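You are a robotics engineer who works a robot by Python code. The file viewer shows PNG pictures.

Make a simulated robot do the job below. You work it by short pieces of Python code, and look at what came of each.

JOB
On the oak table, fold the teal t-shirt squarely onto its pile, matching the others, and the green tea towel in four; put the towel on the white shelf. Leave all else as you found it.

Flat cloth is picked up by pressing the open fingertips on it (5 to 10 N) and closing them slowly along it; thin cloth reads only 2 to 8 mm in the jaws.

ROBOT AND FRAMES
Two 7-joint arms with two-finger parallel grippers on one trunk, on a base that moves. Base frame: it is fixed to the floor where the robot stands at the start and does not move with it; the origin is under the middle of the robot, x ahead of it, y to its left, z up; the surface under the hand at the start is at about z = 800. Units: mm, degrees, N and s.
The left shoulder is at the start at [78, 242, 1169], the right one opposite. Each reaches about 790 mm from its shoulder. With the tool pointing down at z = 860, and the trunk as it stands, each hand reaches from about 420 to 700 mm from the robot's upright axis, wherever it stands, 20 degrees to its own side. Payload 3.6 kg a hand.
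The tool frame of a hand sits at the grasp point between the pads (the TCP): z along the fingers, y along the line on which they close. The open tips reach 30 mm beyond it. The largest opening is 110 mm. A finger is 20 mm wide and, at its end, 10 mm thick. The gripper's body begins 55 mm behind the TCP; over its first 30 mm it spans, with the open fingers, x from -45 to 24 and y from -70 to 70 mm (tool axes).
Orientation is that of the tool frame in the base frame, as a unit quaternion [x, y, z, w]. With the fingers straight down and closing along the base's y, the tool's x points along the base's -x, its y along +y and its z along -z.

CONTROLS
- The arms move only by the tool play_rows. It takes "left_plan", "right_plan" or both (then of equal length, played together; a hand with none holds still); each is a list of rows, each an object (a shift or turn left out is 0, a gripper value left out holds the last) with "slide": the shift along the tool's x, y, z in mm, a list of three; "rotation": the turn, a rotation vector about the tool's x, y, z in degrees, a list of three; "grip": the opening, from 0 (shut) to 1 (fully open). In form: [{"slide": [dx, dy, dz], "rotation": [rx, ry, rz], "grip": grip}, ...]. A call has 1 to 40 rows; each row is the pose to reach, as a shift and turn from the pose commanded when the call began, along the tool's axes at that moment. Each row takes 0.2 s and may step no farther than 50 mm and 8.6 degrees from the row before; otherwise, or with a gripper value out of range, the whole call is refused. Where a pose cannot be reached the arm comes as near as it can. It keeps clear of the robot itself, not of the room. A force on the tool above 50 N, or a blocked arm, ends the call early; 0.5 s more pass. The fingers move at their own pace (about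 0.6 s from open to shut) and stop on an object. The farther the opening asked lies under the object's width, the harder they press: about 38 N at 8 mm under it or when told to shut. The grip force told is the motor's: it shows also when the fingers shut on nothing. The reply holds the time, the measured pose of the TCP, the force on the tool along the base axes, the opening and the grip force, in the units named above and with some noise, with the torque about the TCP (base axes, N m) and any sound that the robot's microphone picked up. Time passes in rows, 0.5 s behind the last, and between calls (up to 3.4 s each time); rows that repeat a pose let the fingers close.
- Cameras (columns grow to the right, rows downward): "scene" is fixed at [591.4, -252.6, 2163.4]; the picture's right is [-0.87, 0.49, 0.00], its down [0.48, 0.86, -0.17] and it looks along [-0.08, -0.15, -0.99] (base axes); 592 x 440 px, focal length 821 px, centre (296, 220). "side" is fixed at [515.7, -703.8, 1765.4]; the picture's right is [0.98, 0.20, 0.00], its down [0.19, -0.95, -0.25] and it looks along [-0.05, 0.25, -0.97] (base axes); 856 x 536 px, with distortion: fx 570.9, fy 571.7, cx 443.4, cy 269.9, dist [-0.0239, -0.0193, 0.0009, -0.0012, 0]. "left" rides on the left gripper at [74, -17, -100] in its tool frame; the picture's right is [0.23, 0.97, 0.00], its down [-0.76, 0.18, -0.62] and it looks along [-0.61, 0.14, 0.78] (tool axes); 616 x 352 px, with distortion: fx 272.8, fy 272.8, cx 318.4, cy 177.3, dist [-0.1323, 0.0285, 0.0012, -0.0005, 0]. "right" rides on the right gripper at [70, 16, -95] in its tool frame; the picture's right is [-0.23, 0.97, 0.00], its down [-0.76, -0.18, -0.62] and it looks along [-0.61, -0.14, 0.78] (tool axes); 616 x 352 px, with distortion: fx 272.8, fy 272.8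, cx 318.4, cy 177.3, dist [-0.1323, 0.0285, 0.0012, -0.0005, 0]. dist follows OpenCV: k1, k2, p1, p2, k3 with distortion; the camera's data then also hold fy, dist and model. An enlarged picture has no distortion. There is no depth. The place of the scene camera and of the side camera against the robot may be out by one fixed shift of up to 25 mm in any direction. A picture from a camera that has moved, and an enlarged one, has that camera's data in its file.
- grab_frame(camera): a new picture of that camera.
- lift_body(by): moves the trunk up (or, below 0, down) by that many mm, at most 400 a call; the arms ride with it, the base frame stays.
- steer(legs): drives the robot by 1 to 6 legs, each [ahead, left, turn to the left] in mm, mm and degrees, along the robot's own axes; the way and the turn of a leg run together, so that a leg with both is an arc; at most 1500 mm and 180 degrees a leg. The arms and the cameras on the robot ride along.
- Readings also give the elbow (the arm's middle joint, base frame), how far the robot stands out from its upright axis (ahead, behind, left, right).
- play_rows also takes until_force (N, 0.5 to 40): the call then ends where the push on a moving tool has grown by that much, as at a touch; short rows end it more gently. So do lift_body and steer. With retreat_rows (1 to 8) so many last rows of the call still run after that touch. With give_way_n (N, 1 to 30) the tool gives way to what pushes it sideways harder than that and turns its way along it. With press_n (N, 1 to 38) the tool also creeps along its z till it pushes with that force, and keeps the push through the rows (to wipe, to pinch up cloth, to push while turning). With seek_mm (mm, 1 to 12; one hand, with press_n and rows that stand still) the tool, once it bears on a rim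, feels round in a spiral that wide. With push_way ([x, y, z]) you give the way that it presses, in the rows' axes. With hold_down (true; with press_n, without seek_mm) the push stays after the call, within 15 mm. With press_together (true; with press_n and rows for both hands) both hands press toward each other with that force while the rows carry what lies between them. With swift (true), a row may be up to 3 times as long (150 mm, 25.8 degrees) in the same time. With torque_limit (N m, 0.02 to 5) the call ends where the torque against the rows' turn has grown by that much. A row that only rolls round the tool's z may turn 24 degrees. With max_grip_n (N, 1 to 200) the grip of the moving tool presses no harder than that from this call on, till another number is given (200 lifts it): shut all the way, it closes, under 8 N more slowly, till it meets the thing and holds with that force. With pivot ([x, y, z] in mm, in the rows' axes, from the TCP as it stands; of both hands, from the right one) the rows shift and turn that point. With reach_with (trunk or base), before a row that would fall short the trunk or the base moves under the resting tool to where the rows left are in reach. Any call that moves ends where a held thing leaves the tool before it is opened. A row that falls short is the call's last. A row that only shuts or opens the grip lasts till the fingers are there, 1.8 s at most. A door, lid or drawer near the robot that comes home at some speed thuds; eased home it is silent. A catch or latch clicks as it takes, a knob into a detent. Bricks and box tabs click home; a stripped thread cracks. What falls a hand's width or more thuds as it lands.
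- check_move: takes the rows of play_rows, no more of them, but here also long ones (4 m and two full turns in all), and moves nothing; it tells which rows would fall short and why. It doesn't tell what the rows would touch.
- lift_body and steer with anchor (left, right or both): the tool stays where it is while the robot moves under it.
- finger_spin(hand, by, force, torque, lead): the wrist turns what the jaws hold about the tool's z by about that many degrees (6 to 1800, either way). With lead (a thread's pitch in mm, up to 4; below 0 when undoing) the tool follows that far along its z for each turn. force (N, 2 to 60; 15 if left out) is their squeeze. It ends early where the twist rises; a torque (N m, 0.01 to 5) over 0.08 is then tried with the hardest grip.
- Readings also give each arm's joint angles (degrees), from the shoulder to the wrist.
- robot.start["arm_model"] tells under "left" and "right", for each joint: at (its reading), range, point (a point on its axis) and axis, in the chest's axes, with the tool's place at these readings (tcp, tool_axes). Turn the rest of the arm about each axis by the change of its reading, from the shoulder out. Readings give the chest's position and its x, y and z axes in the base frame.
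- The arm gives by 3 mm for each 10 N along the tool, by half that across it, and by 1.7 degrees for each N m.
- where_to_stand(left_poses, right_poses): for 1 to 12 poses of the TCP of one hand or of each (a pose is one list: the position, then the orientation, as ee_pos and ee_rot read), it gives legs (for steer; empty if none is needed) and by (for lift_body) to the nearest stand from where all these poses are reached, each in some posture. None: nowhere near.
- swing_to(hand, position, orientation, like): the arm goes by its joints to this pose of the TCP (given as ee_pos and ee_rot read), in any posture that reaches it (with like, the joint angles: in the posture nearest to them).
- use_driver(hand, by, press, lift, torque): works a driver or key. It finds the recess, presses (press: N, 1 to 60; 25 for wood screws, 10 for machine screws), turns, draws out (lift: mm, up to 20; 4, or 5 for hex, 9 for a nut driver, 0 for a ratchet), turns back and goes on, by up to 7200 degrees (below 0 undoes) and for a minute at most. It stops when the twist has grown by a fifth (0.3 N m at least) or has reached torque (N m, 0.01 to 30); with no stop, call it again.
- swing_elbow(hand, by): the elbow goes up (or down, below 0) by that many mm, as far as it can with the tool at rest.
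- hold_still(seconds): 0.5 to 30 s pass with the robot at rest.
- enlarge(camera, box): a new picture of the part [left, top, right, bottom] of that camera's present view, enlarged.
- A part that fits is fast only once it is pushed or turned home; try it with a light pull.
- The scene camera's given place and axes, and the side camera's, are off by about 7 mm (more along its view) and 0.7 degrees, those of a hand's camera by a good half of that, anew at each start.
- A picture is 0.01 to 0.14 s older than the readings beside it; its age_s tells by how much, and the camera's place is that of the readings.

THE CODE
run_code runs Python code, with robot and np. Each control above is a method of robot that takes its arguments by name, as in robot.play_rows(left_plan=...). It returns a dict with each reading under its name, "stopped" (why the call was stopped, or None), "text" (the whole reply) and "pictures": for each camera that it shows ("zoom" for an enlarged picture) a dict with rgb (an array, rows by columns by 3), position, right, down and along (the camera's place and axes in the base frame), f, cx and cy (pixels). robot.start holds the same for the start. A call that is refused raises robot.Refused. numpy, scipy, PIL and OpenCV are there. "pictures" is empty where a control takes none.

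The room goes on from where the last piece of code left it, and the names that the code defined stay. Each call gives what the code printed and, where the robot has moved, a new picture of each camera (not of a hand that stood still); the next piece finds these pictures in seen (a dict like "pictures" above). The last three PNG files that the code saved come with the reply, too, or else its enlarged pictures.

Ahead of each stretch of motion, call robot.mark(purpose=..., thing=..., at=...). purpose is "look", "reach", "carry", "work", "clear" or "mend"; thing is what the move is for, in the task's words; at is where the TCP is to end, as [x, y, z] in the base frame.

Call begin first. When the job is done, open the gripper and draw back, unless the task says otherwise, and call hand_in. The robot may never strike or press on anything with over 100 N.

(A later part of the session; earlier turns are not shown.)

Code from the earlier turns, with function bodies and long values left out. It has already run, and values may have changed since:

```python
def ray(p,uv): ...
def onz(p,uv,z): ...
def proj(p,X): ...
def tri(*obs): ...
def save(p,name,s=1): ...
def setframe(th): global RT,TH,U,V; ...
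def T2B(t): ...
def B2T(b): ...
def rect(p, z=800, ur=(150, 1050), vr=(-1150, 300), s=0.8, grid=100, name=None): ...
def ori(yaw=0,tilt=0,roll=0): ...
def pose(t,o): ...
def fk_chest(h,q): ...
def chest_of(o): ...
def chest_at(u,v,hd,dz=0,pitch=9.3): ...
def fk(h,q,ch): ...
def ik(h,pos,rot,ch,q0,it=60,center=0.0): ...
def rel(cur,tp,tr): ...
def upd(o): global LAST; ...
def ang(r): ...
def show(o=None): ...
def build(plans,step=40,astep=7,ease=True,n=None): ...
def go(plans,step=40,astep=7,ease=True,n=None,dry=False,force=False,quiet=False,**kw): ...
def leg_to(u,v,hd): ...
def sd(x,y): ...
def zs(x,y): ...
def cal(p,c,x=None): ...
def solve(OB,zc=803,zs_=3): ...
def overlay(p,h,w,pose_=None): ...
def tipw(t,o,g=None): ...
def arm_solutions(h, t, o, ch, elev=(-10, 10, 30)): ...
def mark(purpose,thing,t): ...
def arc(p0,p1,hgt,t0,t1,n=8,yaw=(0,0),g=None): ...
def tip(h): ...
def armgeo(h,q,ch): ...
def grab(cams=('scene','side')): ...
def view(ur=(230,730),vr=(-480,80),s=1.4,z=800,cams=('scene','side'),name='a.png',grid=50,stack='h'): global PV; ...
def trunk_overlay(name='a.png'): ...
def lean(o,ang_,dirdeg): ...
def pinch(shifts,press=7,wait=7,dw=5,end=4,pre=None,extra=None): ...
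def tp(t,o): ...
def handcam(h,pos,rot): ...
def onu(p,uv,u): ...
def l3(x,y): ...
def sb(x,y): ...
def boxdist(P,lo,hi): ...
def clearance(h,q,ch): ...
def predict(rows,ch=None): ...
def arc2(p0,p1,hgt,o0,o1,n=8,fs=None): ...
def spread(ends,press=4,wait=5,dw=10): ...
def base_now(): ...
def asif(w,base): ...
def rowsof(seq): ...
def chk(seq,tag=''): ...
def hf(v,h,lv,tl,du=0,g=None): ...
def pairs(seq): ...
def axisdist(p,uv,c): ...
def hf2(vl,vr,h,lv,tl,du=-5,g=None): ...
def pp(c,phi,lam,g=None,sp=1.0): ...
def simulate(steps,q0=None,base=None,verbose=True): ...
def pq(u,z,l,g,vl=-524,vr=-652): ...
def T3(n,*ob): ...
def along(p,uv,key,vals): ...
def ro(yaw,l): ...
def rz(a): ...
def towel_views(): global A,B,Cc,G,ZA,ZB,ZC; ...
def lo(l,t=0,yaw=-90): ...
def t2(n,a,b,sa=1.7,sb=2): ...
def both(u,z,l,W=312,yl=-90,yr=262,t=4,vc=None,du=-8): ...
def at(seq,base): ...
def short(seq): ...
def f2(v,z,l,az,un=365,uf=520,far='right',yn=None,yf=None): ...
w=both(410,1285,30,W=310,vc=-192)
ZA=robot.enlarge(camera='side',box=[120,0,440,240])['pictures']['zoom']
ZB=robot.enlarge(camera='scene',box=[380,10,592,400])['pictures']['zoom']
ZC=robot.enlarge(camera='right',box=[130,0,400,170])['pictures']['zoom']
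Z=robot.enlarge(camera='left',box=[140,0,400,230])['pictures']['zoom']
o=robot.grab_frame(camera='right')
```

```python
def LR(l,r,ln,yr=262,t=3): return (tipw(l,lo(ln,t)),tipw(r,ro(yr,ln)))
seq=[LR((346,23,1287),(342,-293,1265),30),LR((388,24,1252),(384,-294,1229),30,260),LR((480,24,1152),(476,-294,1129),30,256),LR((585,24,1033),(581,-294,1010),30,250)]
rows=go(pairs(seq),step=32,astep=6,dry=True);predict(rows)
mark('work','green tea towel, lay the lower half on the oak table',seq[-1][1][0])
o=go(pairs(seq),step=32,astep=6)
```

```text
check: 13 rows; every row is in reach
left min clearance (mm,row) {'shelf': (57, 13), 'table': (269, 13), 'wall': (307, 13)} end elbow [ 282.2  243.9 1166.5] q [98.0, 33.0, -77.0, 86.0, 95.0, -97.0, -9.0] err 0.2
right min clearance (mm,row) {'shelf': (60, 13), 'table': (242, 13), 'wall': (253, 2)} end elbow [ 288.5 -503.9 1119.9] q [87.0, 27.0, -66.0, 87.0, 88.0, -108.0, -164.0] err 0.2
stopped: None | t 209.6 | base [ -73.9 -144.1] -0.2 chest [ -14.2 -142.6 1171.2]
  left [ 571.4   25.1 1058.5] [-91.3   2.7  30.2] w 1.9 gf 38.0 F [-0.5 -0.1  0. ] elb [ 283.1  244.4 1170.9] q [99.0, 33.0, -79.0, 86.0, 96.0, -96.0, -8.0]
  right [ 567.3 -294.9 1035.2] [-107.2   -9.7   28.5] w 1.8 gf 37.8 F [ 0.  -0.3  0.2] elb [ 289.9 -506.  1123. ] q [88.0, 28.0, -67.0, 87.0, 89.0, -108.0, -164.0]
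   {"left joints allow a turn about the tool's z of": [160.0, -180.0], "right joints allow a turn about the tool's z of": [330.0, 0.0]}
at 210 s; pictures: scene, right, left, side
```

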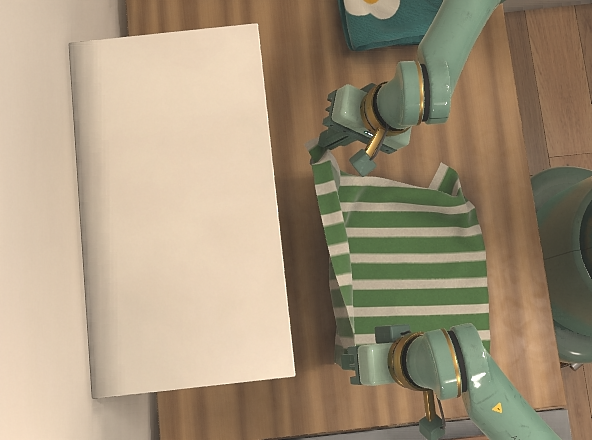

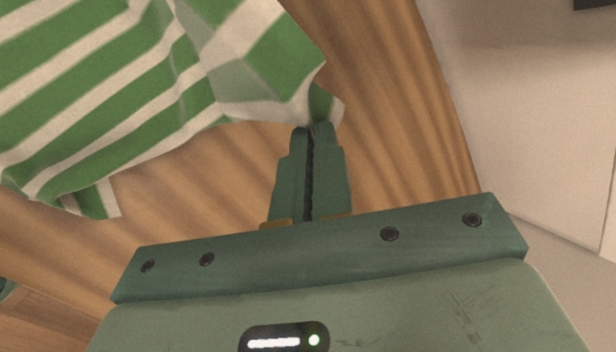

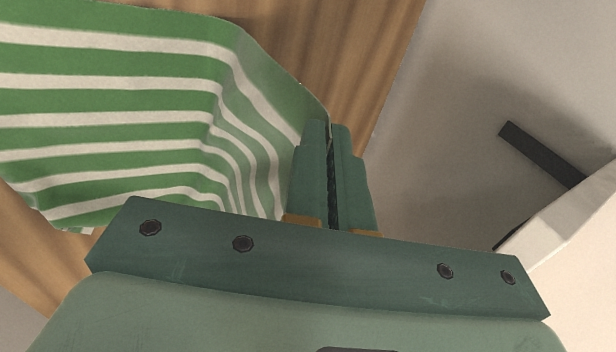

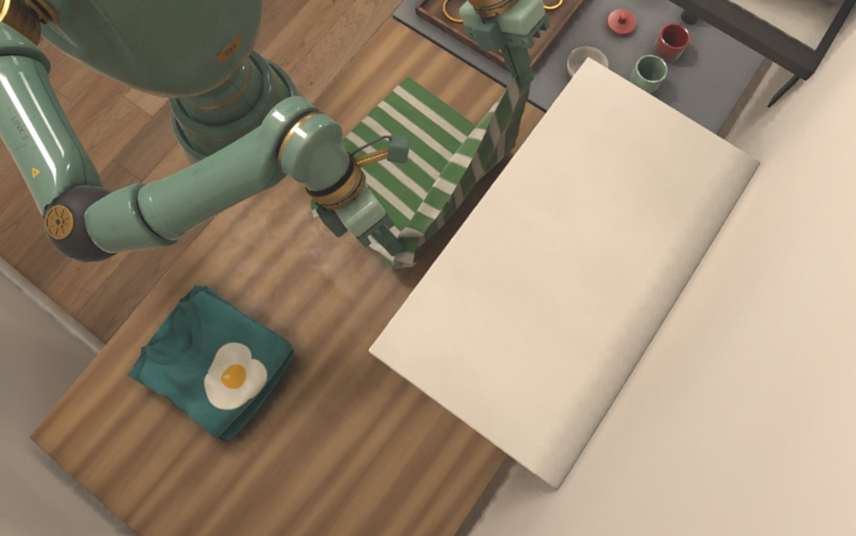

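```python
view(ur=(250,680),vr=(-400,120),s=1.6)
Z=robot.enlarge(camera='scene',box=[390,140,510,240])['pictures']['zoom'];save(Z,'b.png',2);B=cal(Z,'scene')
Z=robot.enlarge(camera='right',box=[0,90,220,240])['pictures']['zoom'];save(Z,'c.png',2);Cc=cal(Z,'right')
```

```text
at 210 s; pictures: a.png, b.png, c.png
```

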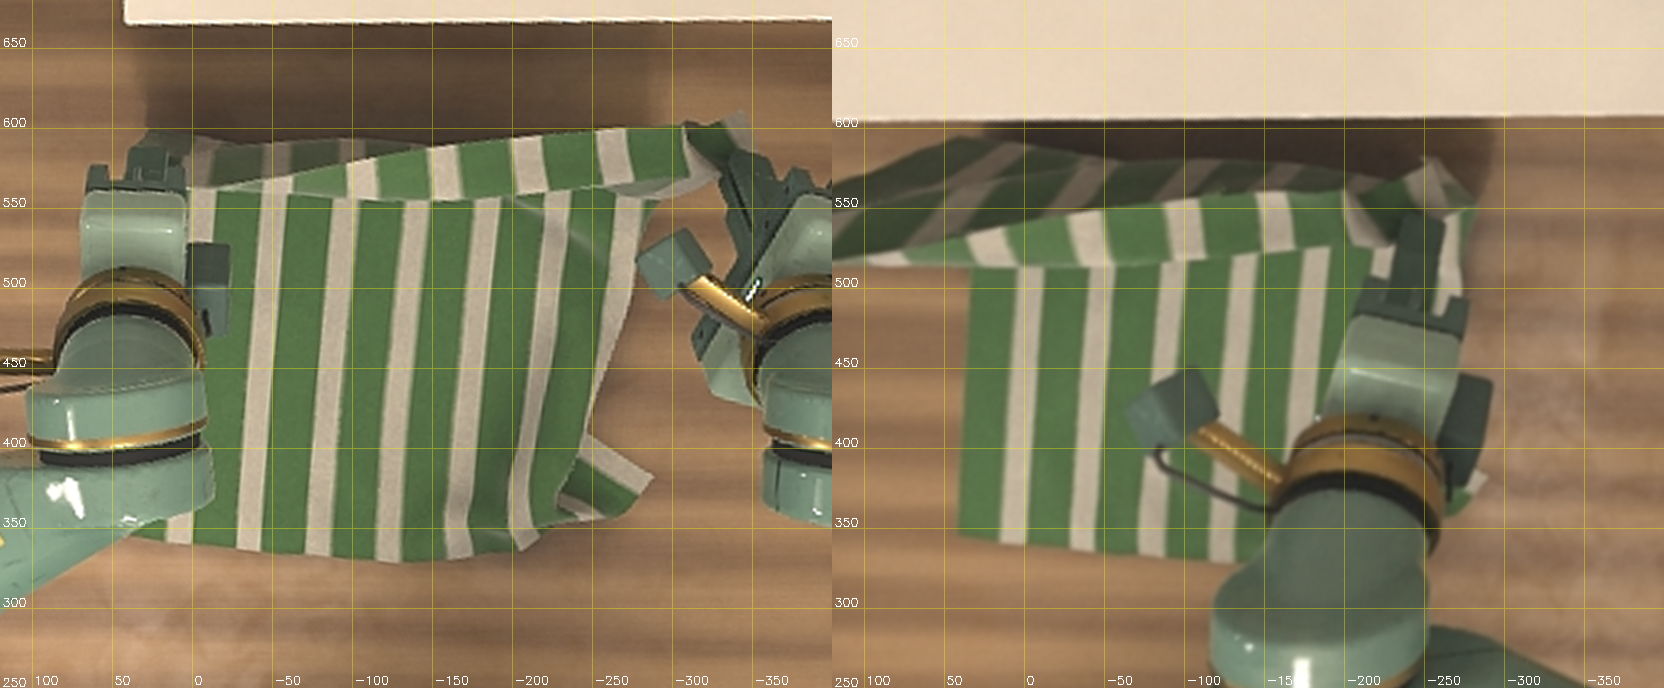

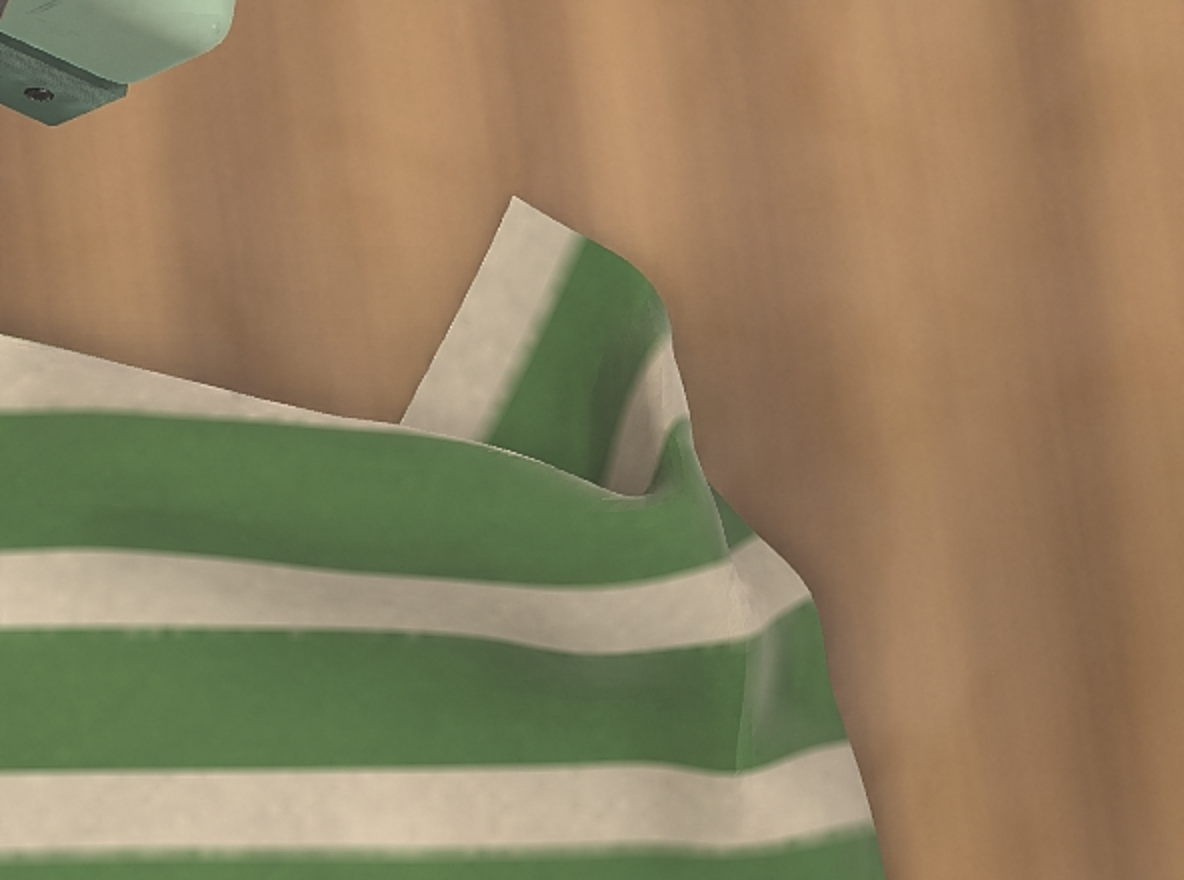

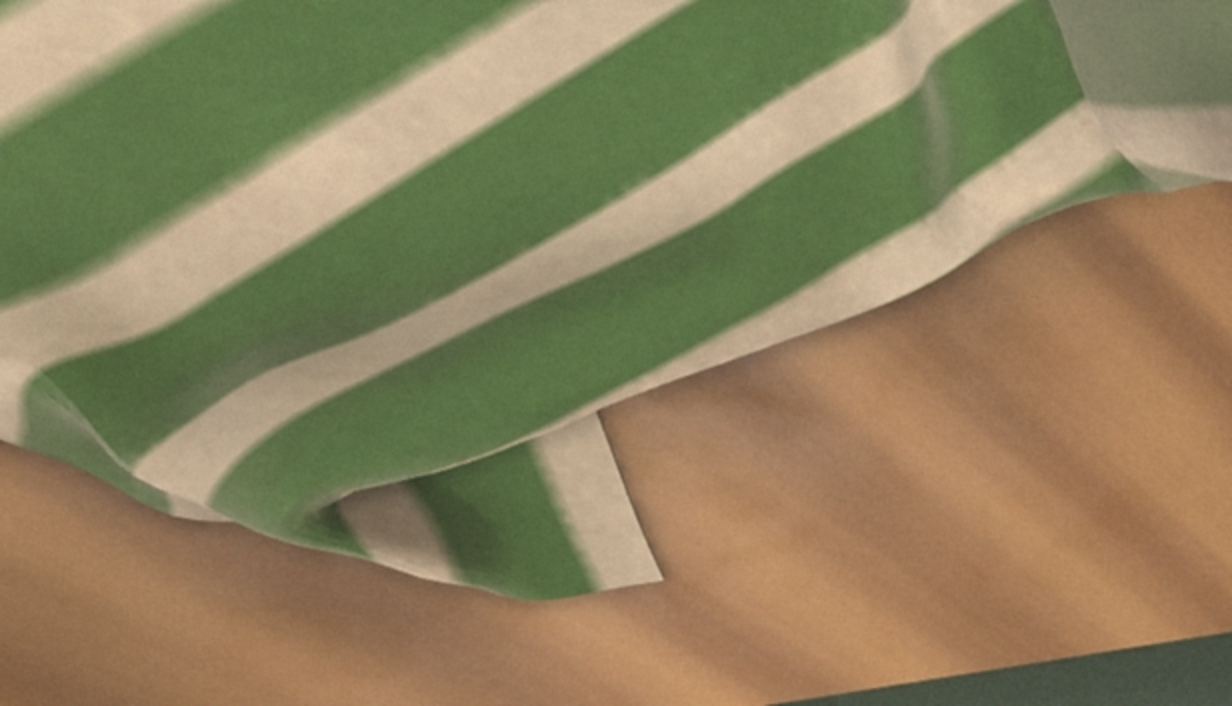

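```python
def LR(l,r,ln,yr=262,t=3,lr=None,yl=-90): return (tipw(l,lo(ln,t,yl)),tipw(r,ro(yr,ln if lr is None else lr)))
for yr in (262,250,240):
  for la in (0,-15,-25):
    path=[LR((560,24,1170),(556,-294,1147),30,250),LR((520,24,1305),(516,-294,1282),25,255),LR((390,24,1160),(386,-294,1137),12,262),LR((265,24,1030),(261,-294,1007),0,262),LR((400,24,960),(390,-294,945),la/2,yr,lr=0),LR((500,24,815),(478,-294,812),la,yr,lr=0)]
    print(yr,la,short(path))
simulate([('move',[p]) for p in path]);
```

```text
262 0 r:6 joint 7 at its end (1 is at  5.0
262 -15 r:6 joint 7 at its end (1 is at  5.0
262 -25 l:6 the arm is stretched 7.0 | r:6 joint 7 at its end (1 is at  5.0
250 0 OK
250 -15 OK
250 -25 l:6 the arm is stretched 7.0
240 0 OK
240 -15 OK
240 -25 l:6 the arm is stretched 7.0
  move left {'shelf': 72, 'table': 303, 'wall': 313} err 0 tcp [ 545.   26. 1196.] elb [ 274.  236. 1247.] [114, 32, -77, 83, 115, -111, -4]
  move right {'shelf': 68, 'table': 277, 'wall': 301} err 0 tcp [ 541. -294. 1173.] elb [ 292. -501. 1207.] [105, 26, -66, 85, 110, -123, -156]
  move left {'shelf': 188, 'table': 371, 'wall': 339} err 0 tcp [ 507.   26. 1332.] elb [ 251.  193. 1336.] [133, 23, -80, 63, 140, -131, -2]
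  move right {'shelf': 172, 'table': 355, 'wall': 314} err 0 tcp [ 503. -294. 1309.] elb [ 270. -469. 1310.] [125, 20, -70, 67, 137, -140, -155]
  move left {'shelf': 246, 'table': 378, 'wall': 383} err 0.1 tcp [ 384.   26. 1189.] elb [ 226.  285. 1287.] [127, 42, -86, 107, 149, -121, 19]
  move right {'shelf': 236, 'table': 369, 'wall': 257} err 0.1 tcp [ 380. -294. 1166.] elb [ 254. -553. 1255.] [117, 37, -76, 109, 148, -132, -140]
  move left {'shelf': 256, 'table': 309, 'wall': 489} err 0 tcp [ 265.   26. 1060.] elb [ 216.  320. 1232.] [116, 51, -89, 136, 142, -108, 30]
  move right {'shelf': 252, 'table': 287, 'wall': 229} err 0 tcp [ 261. -294. 1037.] elb [ 248. -581. 1188.] [103, 44, -80, 136, 141, -119, -128]
  move left {'shelf': 167, 'table': 224, 'wall': 415} err 0 tcp [406.  26. 989.] elb [ 270.  264. 1178.] [102, 38, -92, 95, 142, -114, 6]
  move right {'shelf': 199, 'table': 225, 'wall': 232} err 0 tcp [ 390. -294.  975.] elb [ 266. -554. 1140.] [92, 38, -82, 109, 125, -117, -130]
  move left {'shelf': 72, 'table': 63, 'wall': 283} err 12.1 tcp [502.  26. 845.] elb [ 307.  104. 1087.] [84, 7, -87, 26, 136, -122, -28]
  move right {'shelf': 153, 'table': 92, 'wall': 265} err 0 tcp [ 478. -294.  842.] elb [ 273. -497. 1055.] [75, 26, -77, 78, 102, -106, -156]
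at 210 s; pictures: scene, side
```

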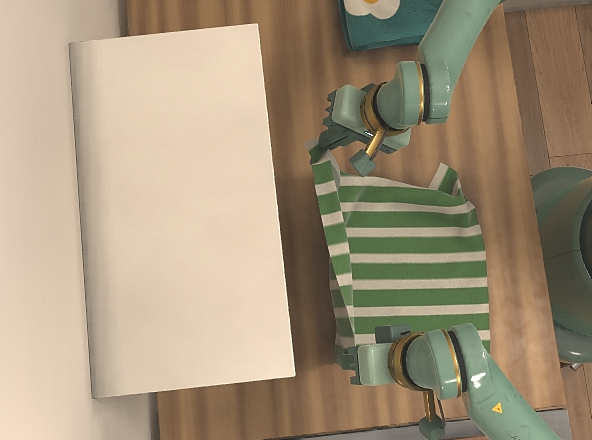

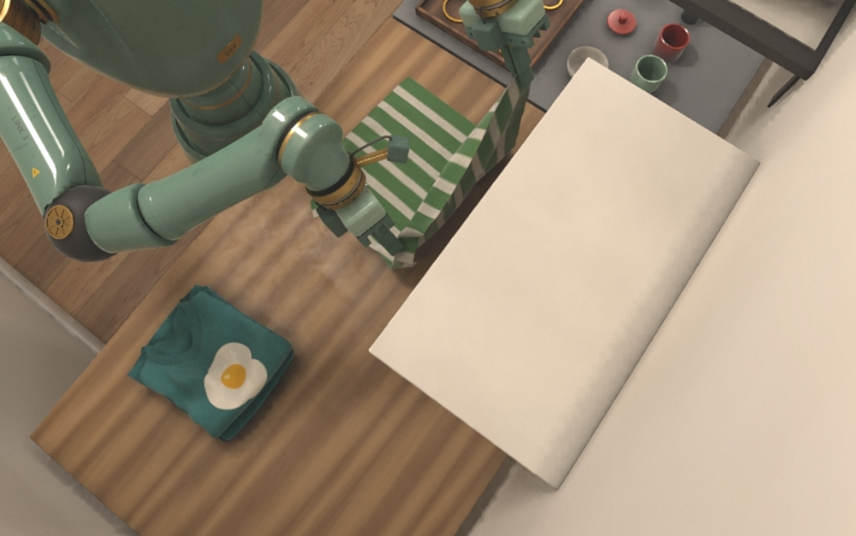

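```python
seq=[LR((575,24,1170),(571,-294,1147),30,252),LR((558,24,1312),(554,-294,1289),30,255)]
rows=go(pairs(seq),step=32,astep=6,dry=True);predict(rows)
mark('mend','green tea towel, lift it to free the tucked corner',seq[-1][1][0])
o=go(pairs(seq),step=32,astep=6)
```

```text
check: 10 rows; every row is in reach
left min clearance (mm,row) {'shelf': (58, 1), 'table': (279, 1), 'wall': (307, 1)} end elbow [ 263.2  175.7 1328.9] q [130.0, 19.0, -76.0, 56.0, 129.0, -125.0, -10.0] err 0.2
right min clearance (mm,row) {'shelf': (60, 1), 'table': (253, 1), 'wall': (304, 1)} end elbow [ 281.  -451.9 1299.6] q [122.0, 17.0, -65.0, 61.0, 123.0, -136.0, -164.0] err 0.2
stopped: None | t 212.6 | base [ -73.9 -144.1] -0.2 chest [ -14.  -142.6 1171.1]
  left [ 544.2   24.8 1338. ] [-91.7   2.5  29.7] w 1.9 gf 38.6 F [-0.1 -0.1 -0.1] elb [ 263.8  172.2 1328.9] q [130.0, 19.0, -75.0, 54.0, 129.0, -126.0, -10.0]
  right [ 538.1 -293.3 1315. ] [-103.6   -7.7   29.2] w 1.8 gf 37.7 F [-0.4 -0.1 -0.6] elb [ 279.9 -452.4 1300.1] q [123.0, 17.0, -65.0, 62.0, 124.0, -136.0, -163.0]
   {"left joints allow a turn about the tool's z of": [180.0, -210.0], "right joints allow a turn about the tool's z of": [360.0, -20.0]}
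at 213 s; pictures: scene, right, left, side
```

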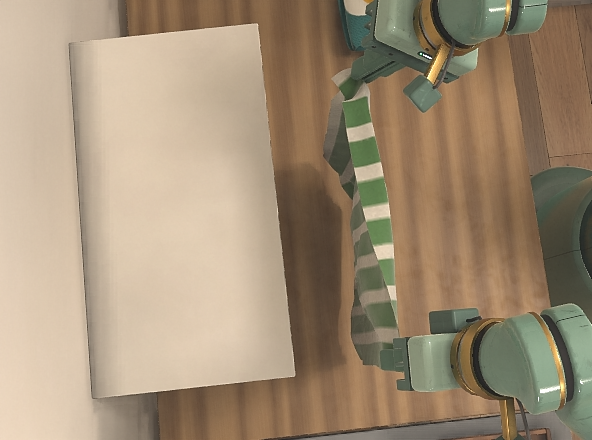

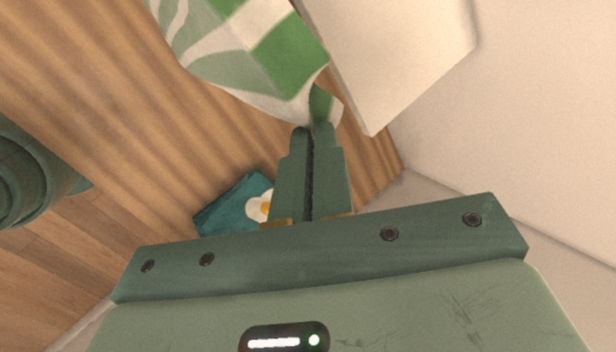

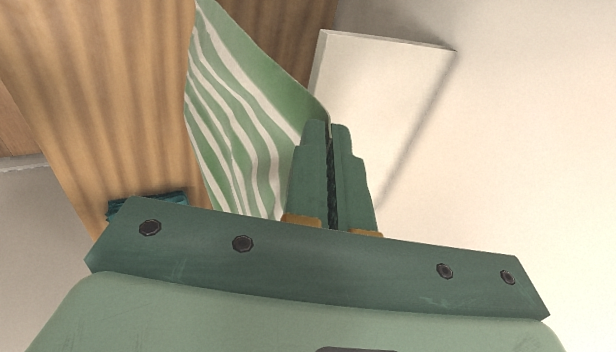

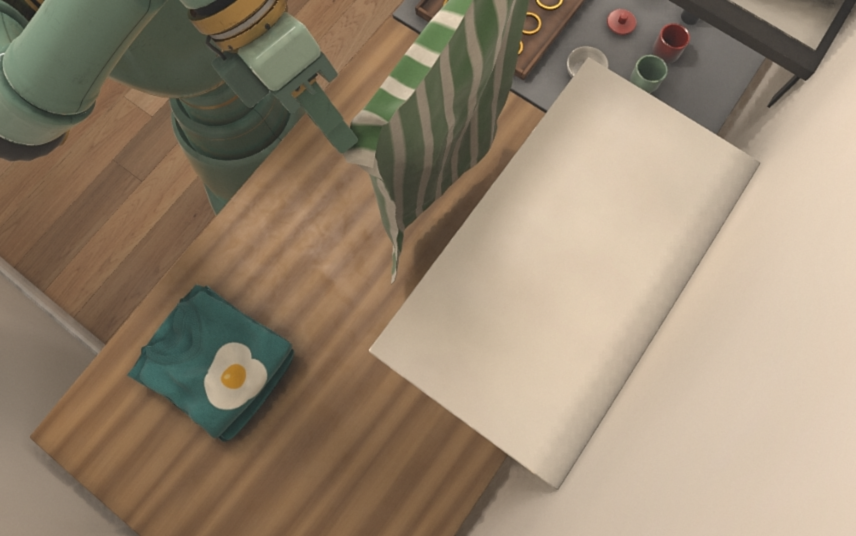

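```python
ZA=robot.enlarge(camera='side',box=[280,20,600,300])['pictures']['zoom'];ZB=robot.enlarge(camera='scene',box=[250,60,480,380])['pictures']['zoom']
save(ZA,'a.png',1.7);save(ZB,'b.png',2);A=cal(ZA,'side');B=cal(ZB,'scene')
```

```text
at 216 s; pictures: a.png, b.png
```

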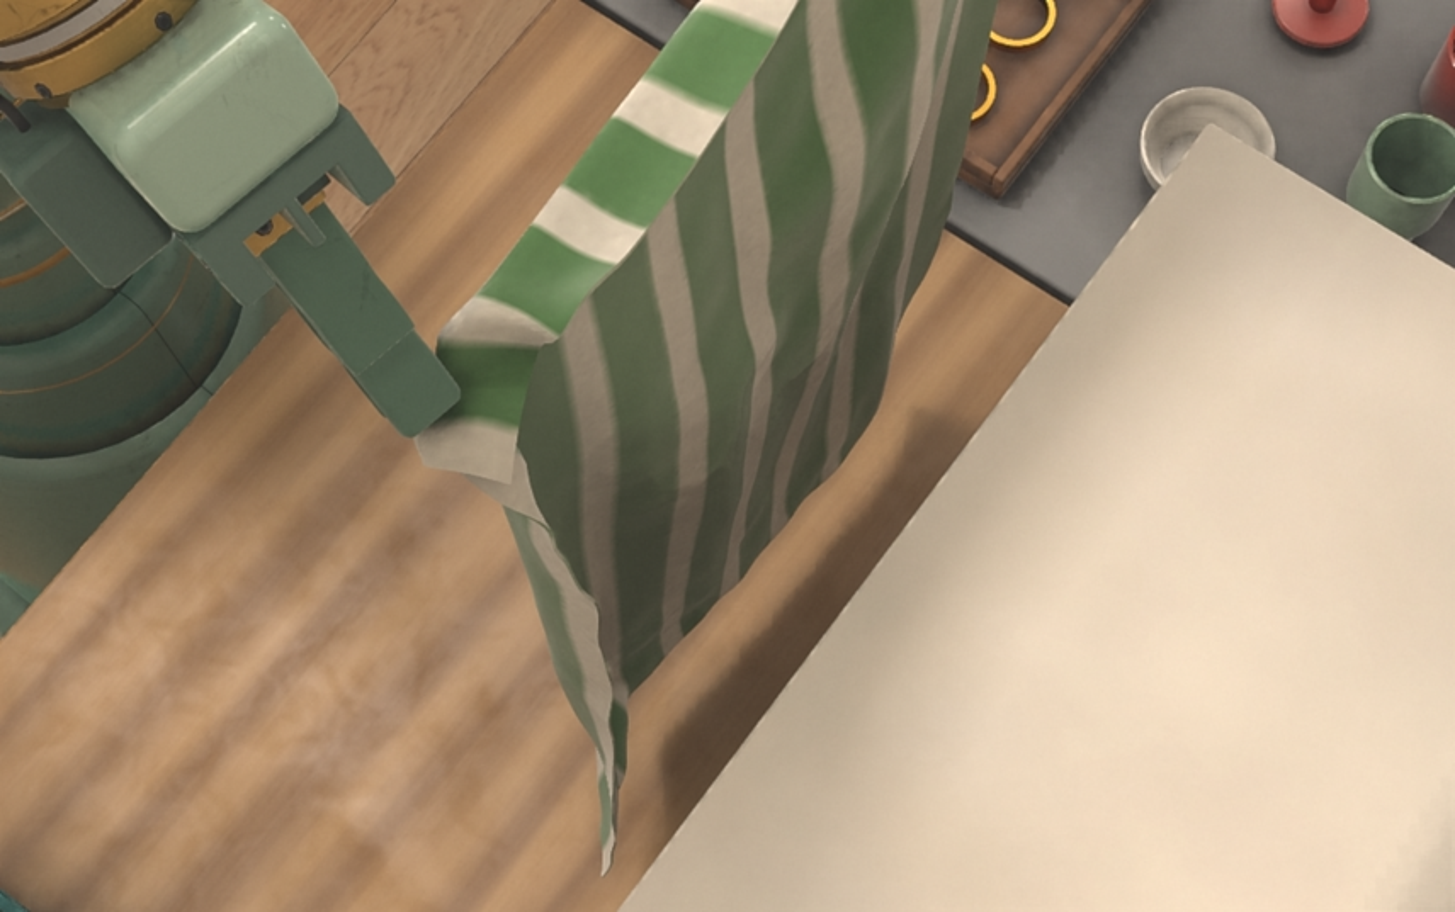

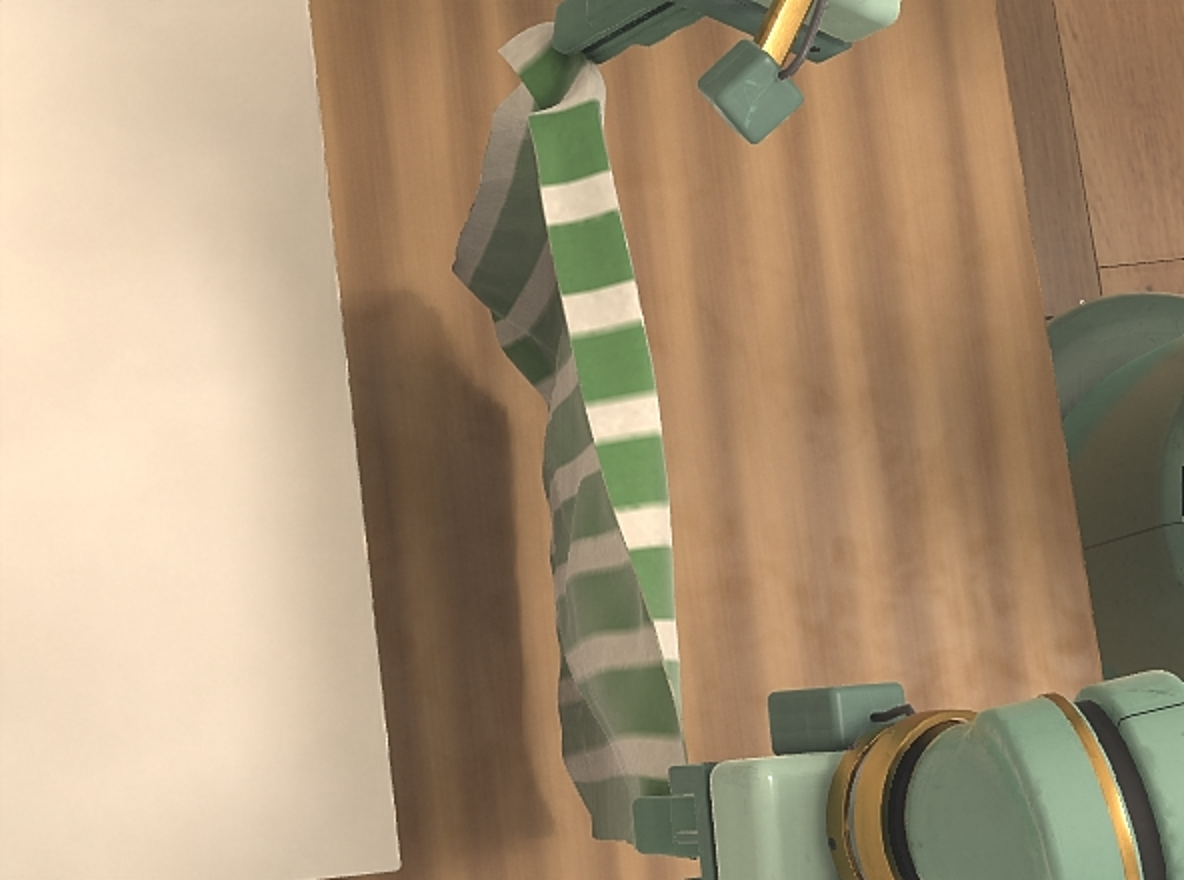

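```python
seq=[LR((547,24,1282),(543,-294,1259),28,257),LR((497,24,1245),(493,-294,1222),24,260),LR((397,24,1151),(393,-294,1128),12,262),LR((280,24,1033),(276,-294,1010),0,262)]
rows=go(pairs(seq),step=30,astep=6,dry=True);predict(rows)
mark('work','green tea towel, lay the lower half on the oak table',seq[-1][1][0])
o=go(pairs(seq),step=30,astep=6)
```

```text
check: 14 rows; every row is in reach
left min clearance (mm,row) {'shelf': (235, 7), 'table': (312, 14), 'wall': (334, 1)} end elbow [ 221.3  318.  1229.3] q [115.0, 50.0, -88.0, 133.0, 142.0, -110.0, 29.0] err 0.2
right min clearance (mm,row) {'shelf': (224, 6), 'table': (290, 14), 'wall': (231, 14)} end elbow [ 249.1 -579.3 1189.3] q [103.0, 44.0, -80.0, 133.0, 141.0, -120.0, -131.0] err 0.2
stopped: None | t 220.4 | base [ -73.9 -144.1] -0.2 chest [ -14.3 -142.7 1171.2]
  left [ 280.    26.4 1062.3] [-90.2   3.1   0.2] w 1.9 gf 38.2 F [-0.2 -1.1  0.2] elb [ 218.9  319.7 1232. ] q [116.0, 50.0, -90.0, 133.0, 142.0, -108.0, 28.0]
  right [ 276.3 -296.2 1040.4] [-97.8  -0.1   0.2] w 1.8 gf 38.6 F [ 0.1  1.1 -0.4] elb [ 246.8 -581.9 1191. ] q [104.0, 44.0, -81.0, 134.0, 141.0, -119.0, -132.0]
   {"left joints allow a turn about the tool's z of": [230.0, -180.0], "right joints allow a turn about the tool's z of": [360.0, -70.0]}
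at 220 s; pictures: scene, right, left, side
```

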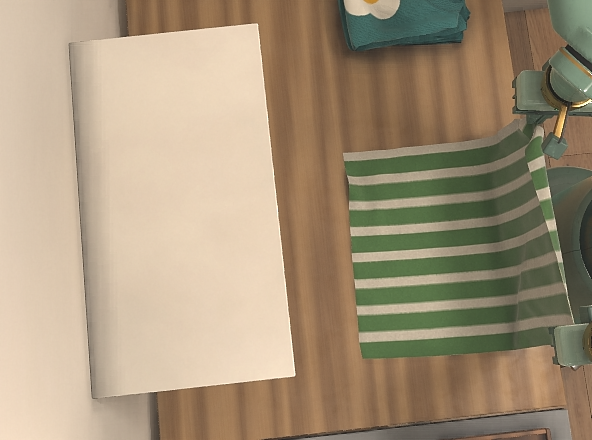

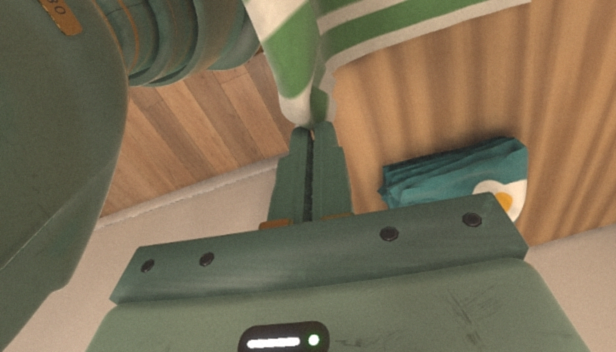

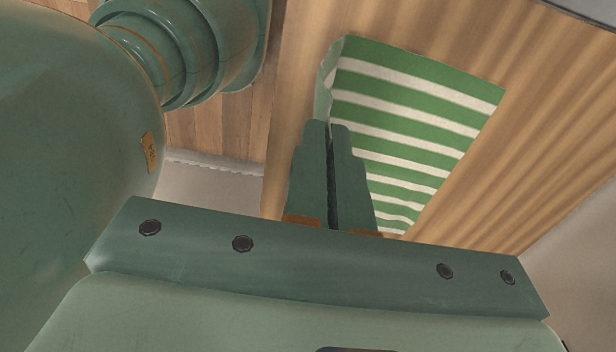

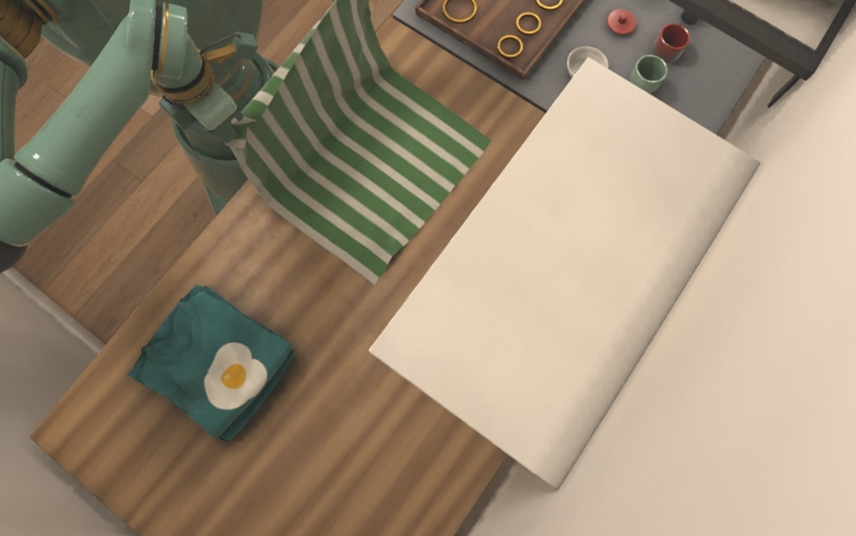

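```python
view(ur=(220,640),vr=(-380,100),s=1.8)
Z=robot.enlarge(camera='side',box=[190,40,400,220])['pictures']['zoom'];save(Z,'b.png',1.5)
Z=robot.enlarge(camera='right',box=[200,0,420,170])['pictures']['zoom'];save(Z,'c.png',1.6)
```

```text
at 221 s; pictures: a.png, b.png, c.png
```

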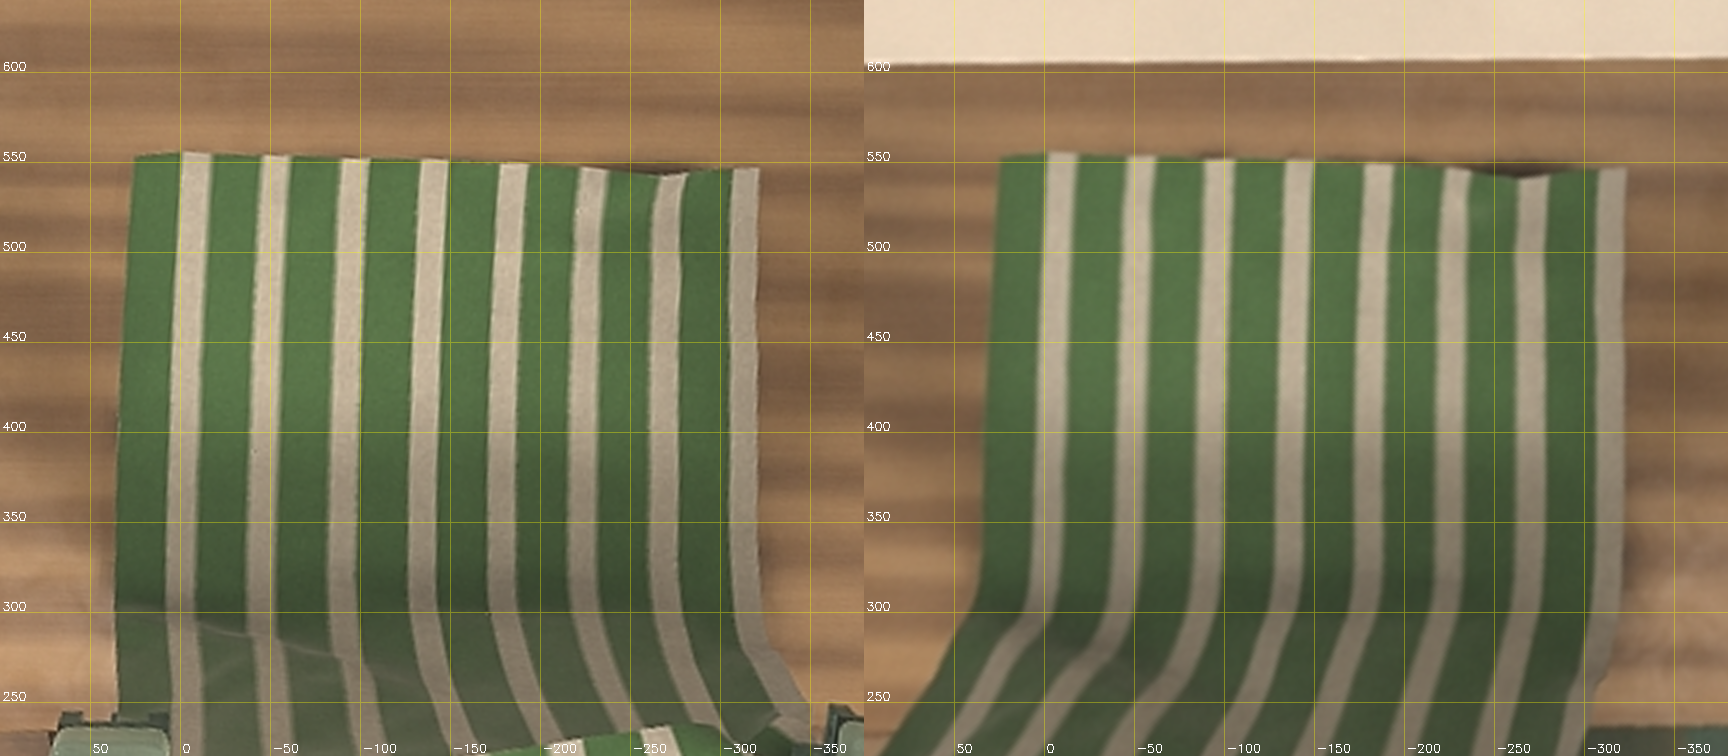

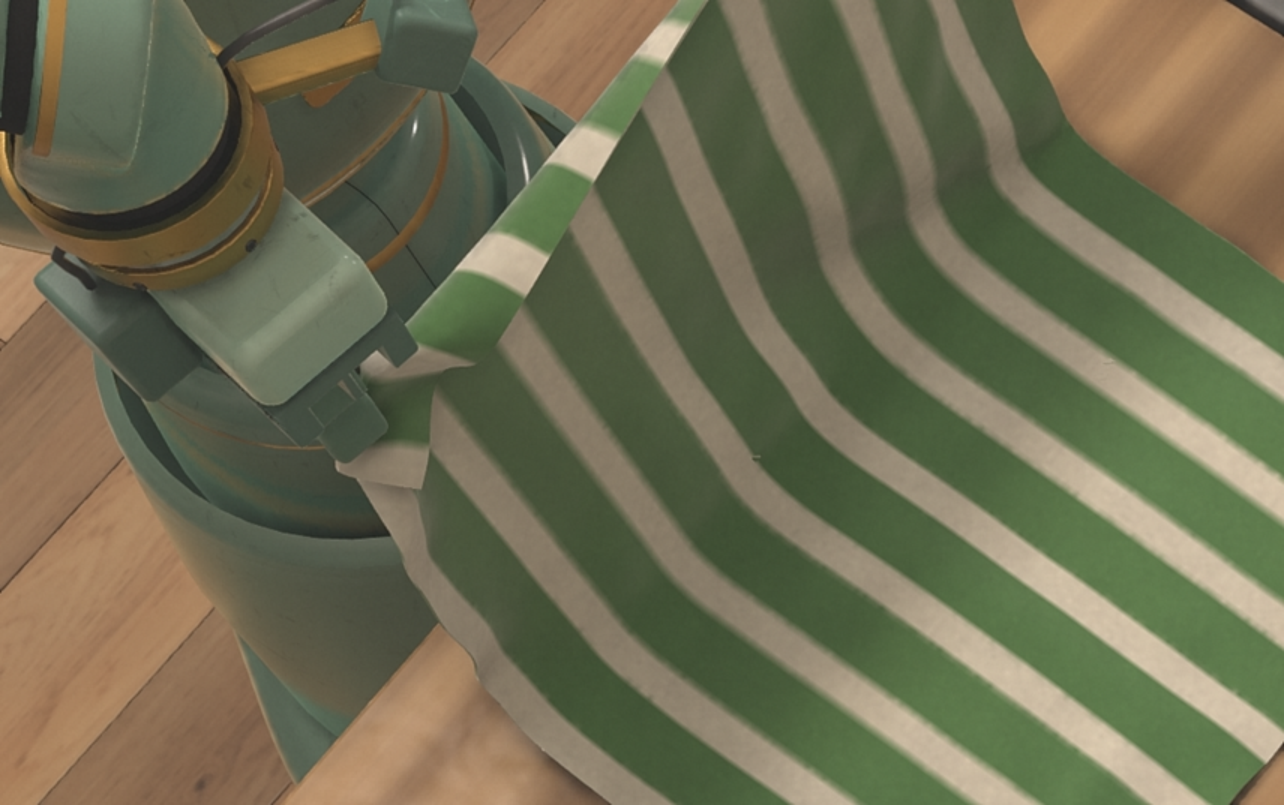

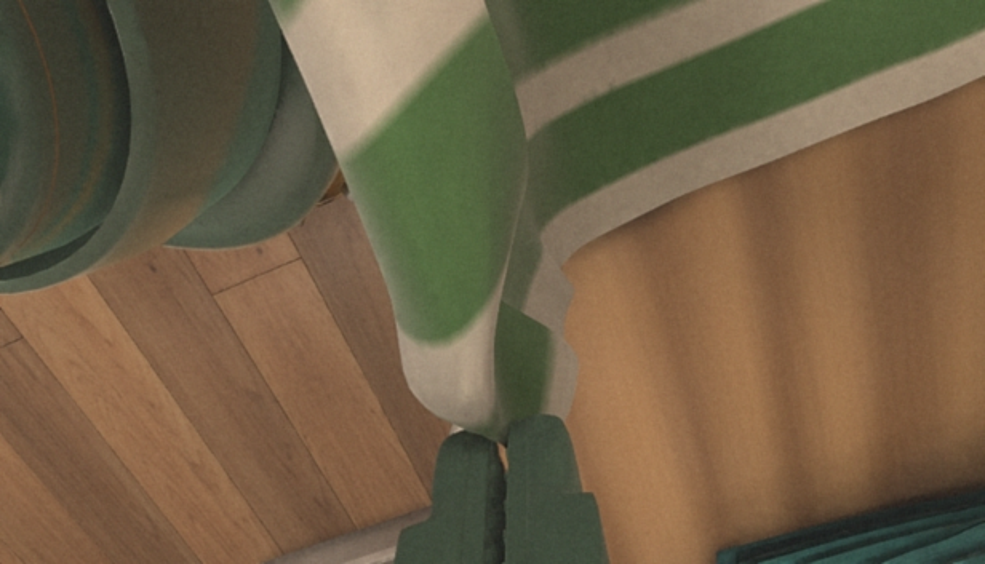

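```python
seq=[LR((350,22,1015),(340,-295,995),-2,260,lr=8),LR((435,20,950),(420,-296,935),-6,257,lr=20),LR((488,18,880),(470,-297,870),-9,255,lr=30),LR((505,17,842),(485,-297,840),-10,255,lr=35)]
fin=LR((522,17,810),(500,-297,810),-10,255,lr=35)
print(short(seq+[fin]))
rows=go(pairs(seq),step=28,astep=6,dry=True);predict(rows)
mark('work','green tea towel, first fold',seq[-1][1][0])
o=go(pairs(seq),step=28,astep=6)
```

```text
OK
check: 13 rows; every row is in reach
left min clearance (mm,row) {'shelf': (84, 13), 'table': (109, 13), 'wall': (318, 13)} end elbow [ 300.7  180.5 1103.3] q [87.0, 20.0, -88.0, 58.0, 124.0, -107.0, -19.0] err 0.3
right min clearance (mm,row) {'shelf': (208, 9), 'table': (64, 13), 'wall': (229, 1)} end elbow [ 227.7 -554.9 1029.6] q [66.0, 38.0, -77.0, 110.0, 58.0, -94.0, -156.0] err 0.1
stopped: None | t 223.9 | base [ -73.9 -144.1] -0.1 chest [ -14.2 -142.6 1171.2]
  left [510.5  19.4 871.3] [-89.5   2.8  -9.8] w 1.9 gf 38.4 F [ 0.  -0.1  0.2] elb [ 300.1  181.6 1104.2] q [87.0, 21.0, -88.0, 58.0, 123.0, -106.0, -19.0]
  right [ 467.3 -298.1  863.4] [-102.4   -8.2   33.8] w 1.8 gf 38.4 F [-0.4 -0.4  0.4] elb [ 229.8 -555.5 1034. ] q [67.0, 38.0, -78.0, 110.0, 59.0, -93.0, -155.0]
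   {"left joints allow a turn about the tool's z of": [160.0, -210.0], "right joints allow a turn about the tool's z of": [280.0, -20.0]}
at 224 s; pictures: scene, right, left, side
```

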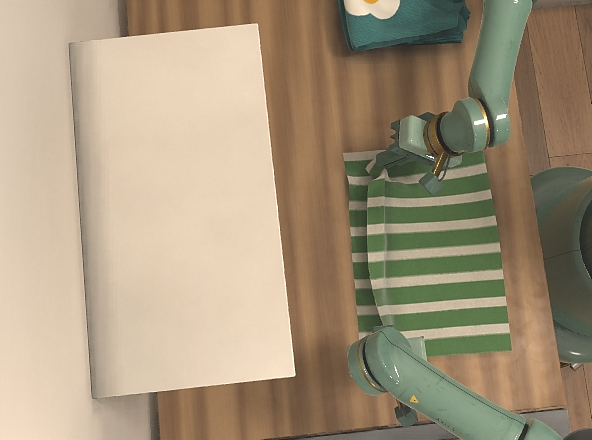

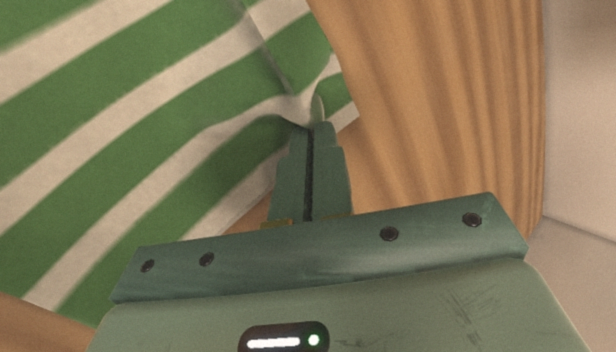

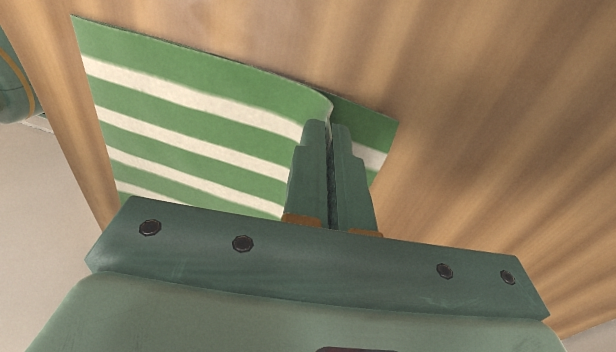

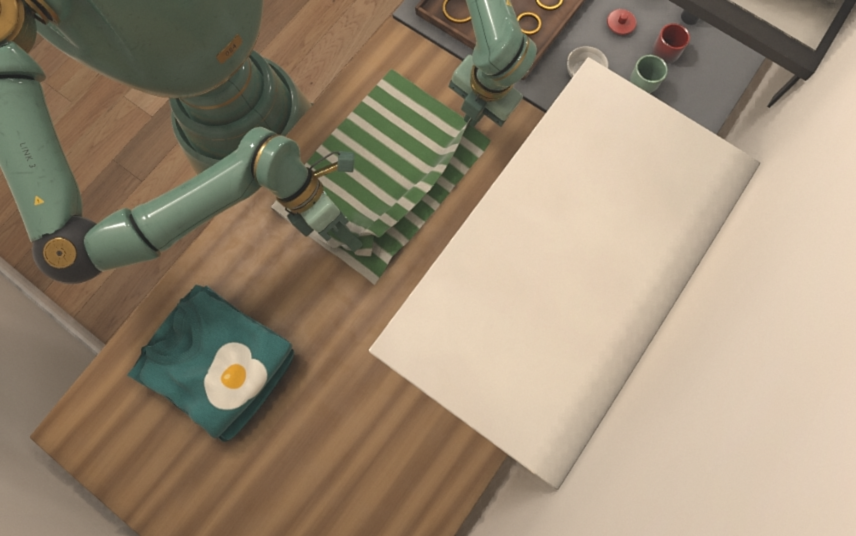

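```python
view(ur=(250,600),vr=(-380,100),s=1.8,z=803)
ZA=robot.enlarge(camera='side',box=[300,90,520,300])['pictures']['zoom'];save(ZA,'b.png',1.7);A=cal(ZA,'side')
ZB=robot.enlarge(camera='scene',box=[330,130,450,230])['pictures']['zoom'];save(ZB,'c.png',2);B=cal(ZB,'scene')
print(tip('left'),tip('right'))
```

```text
[505.4  18.  841.8] [ 484.4 -298.2  838.7]
at 224 s; pictures: a.png, b.png, c.png
```

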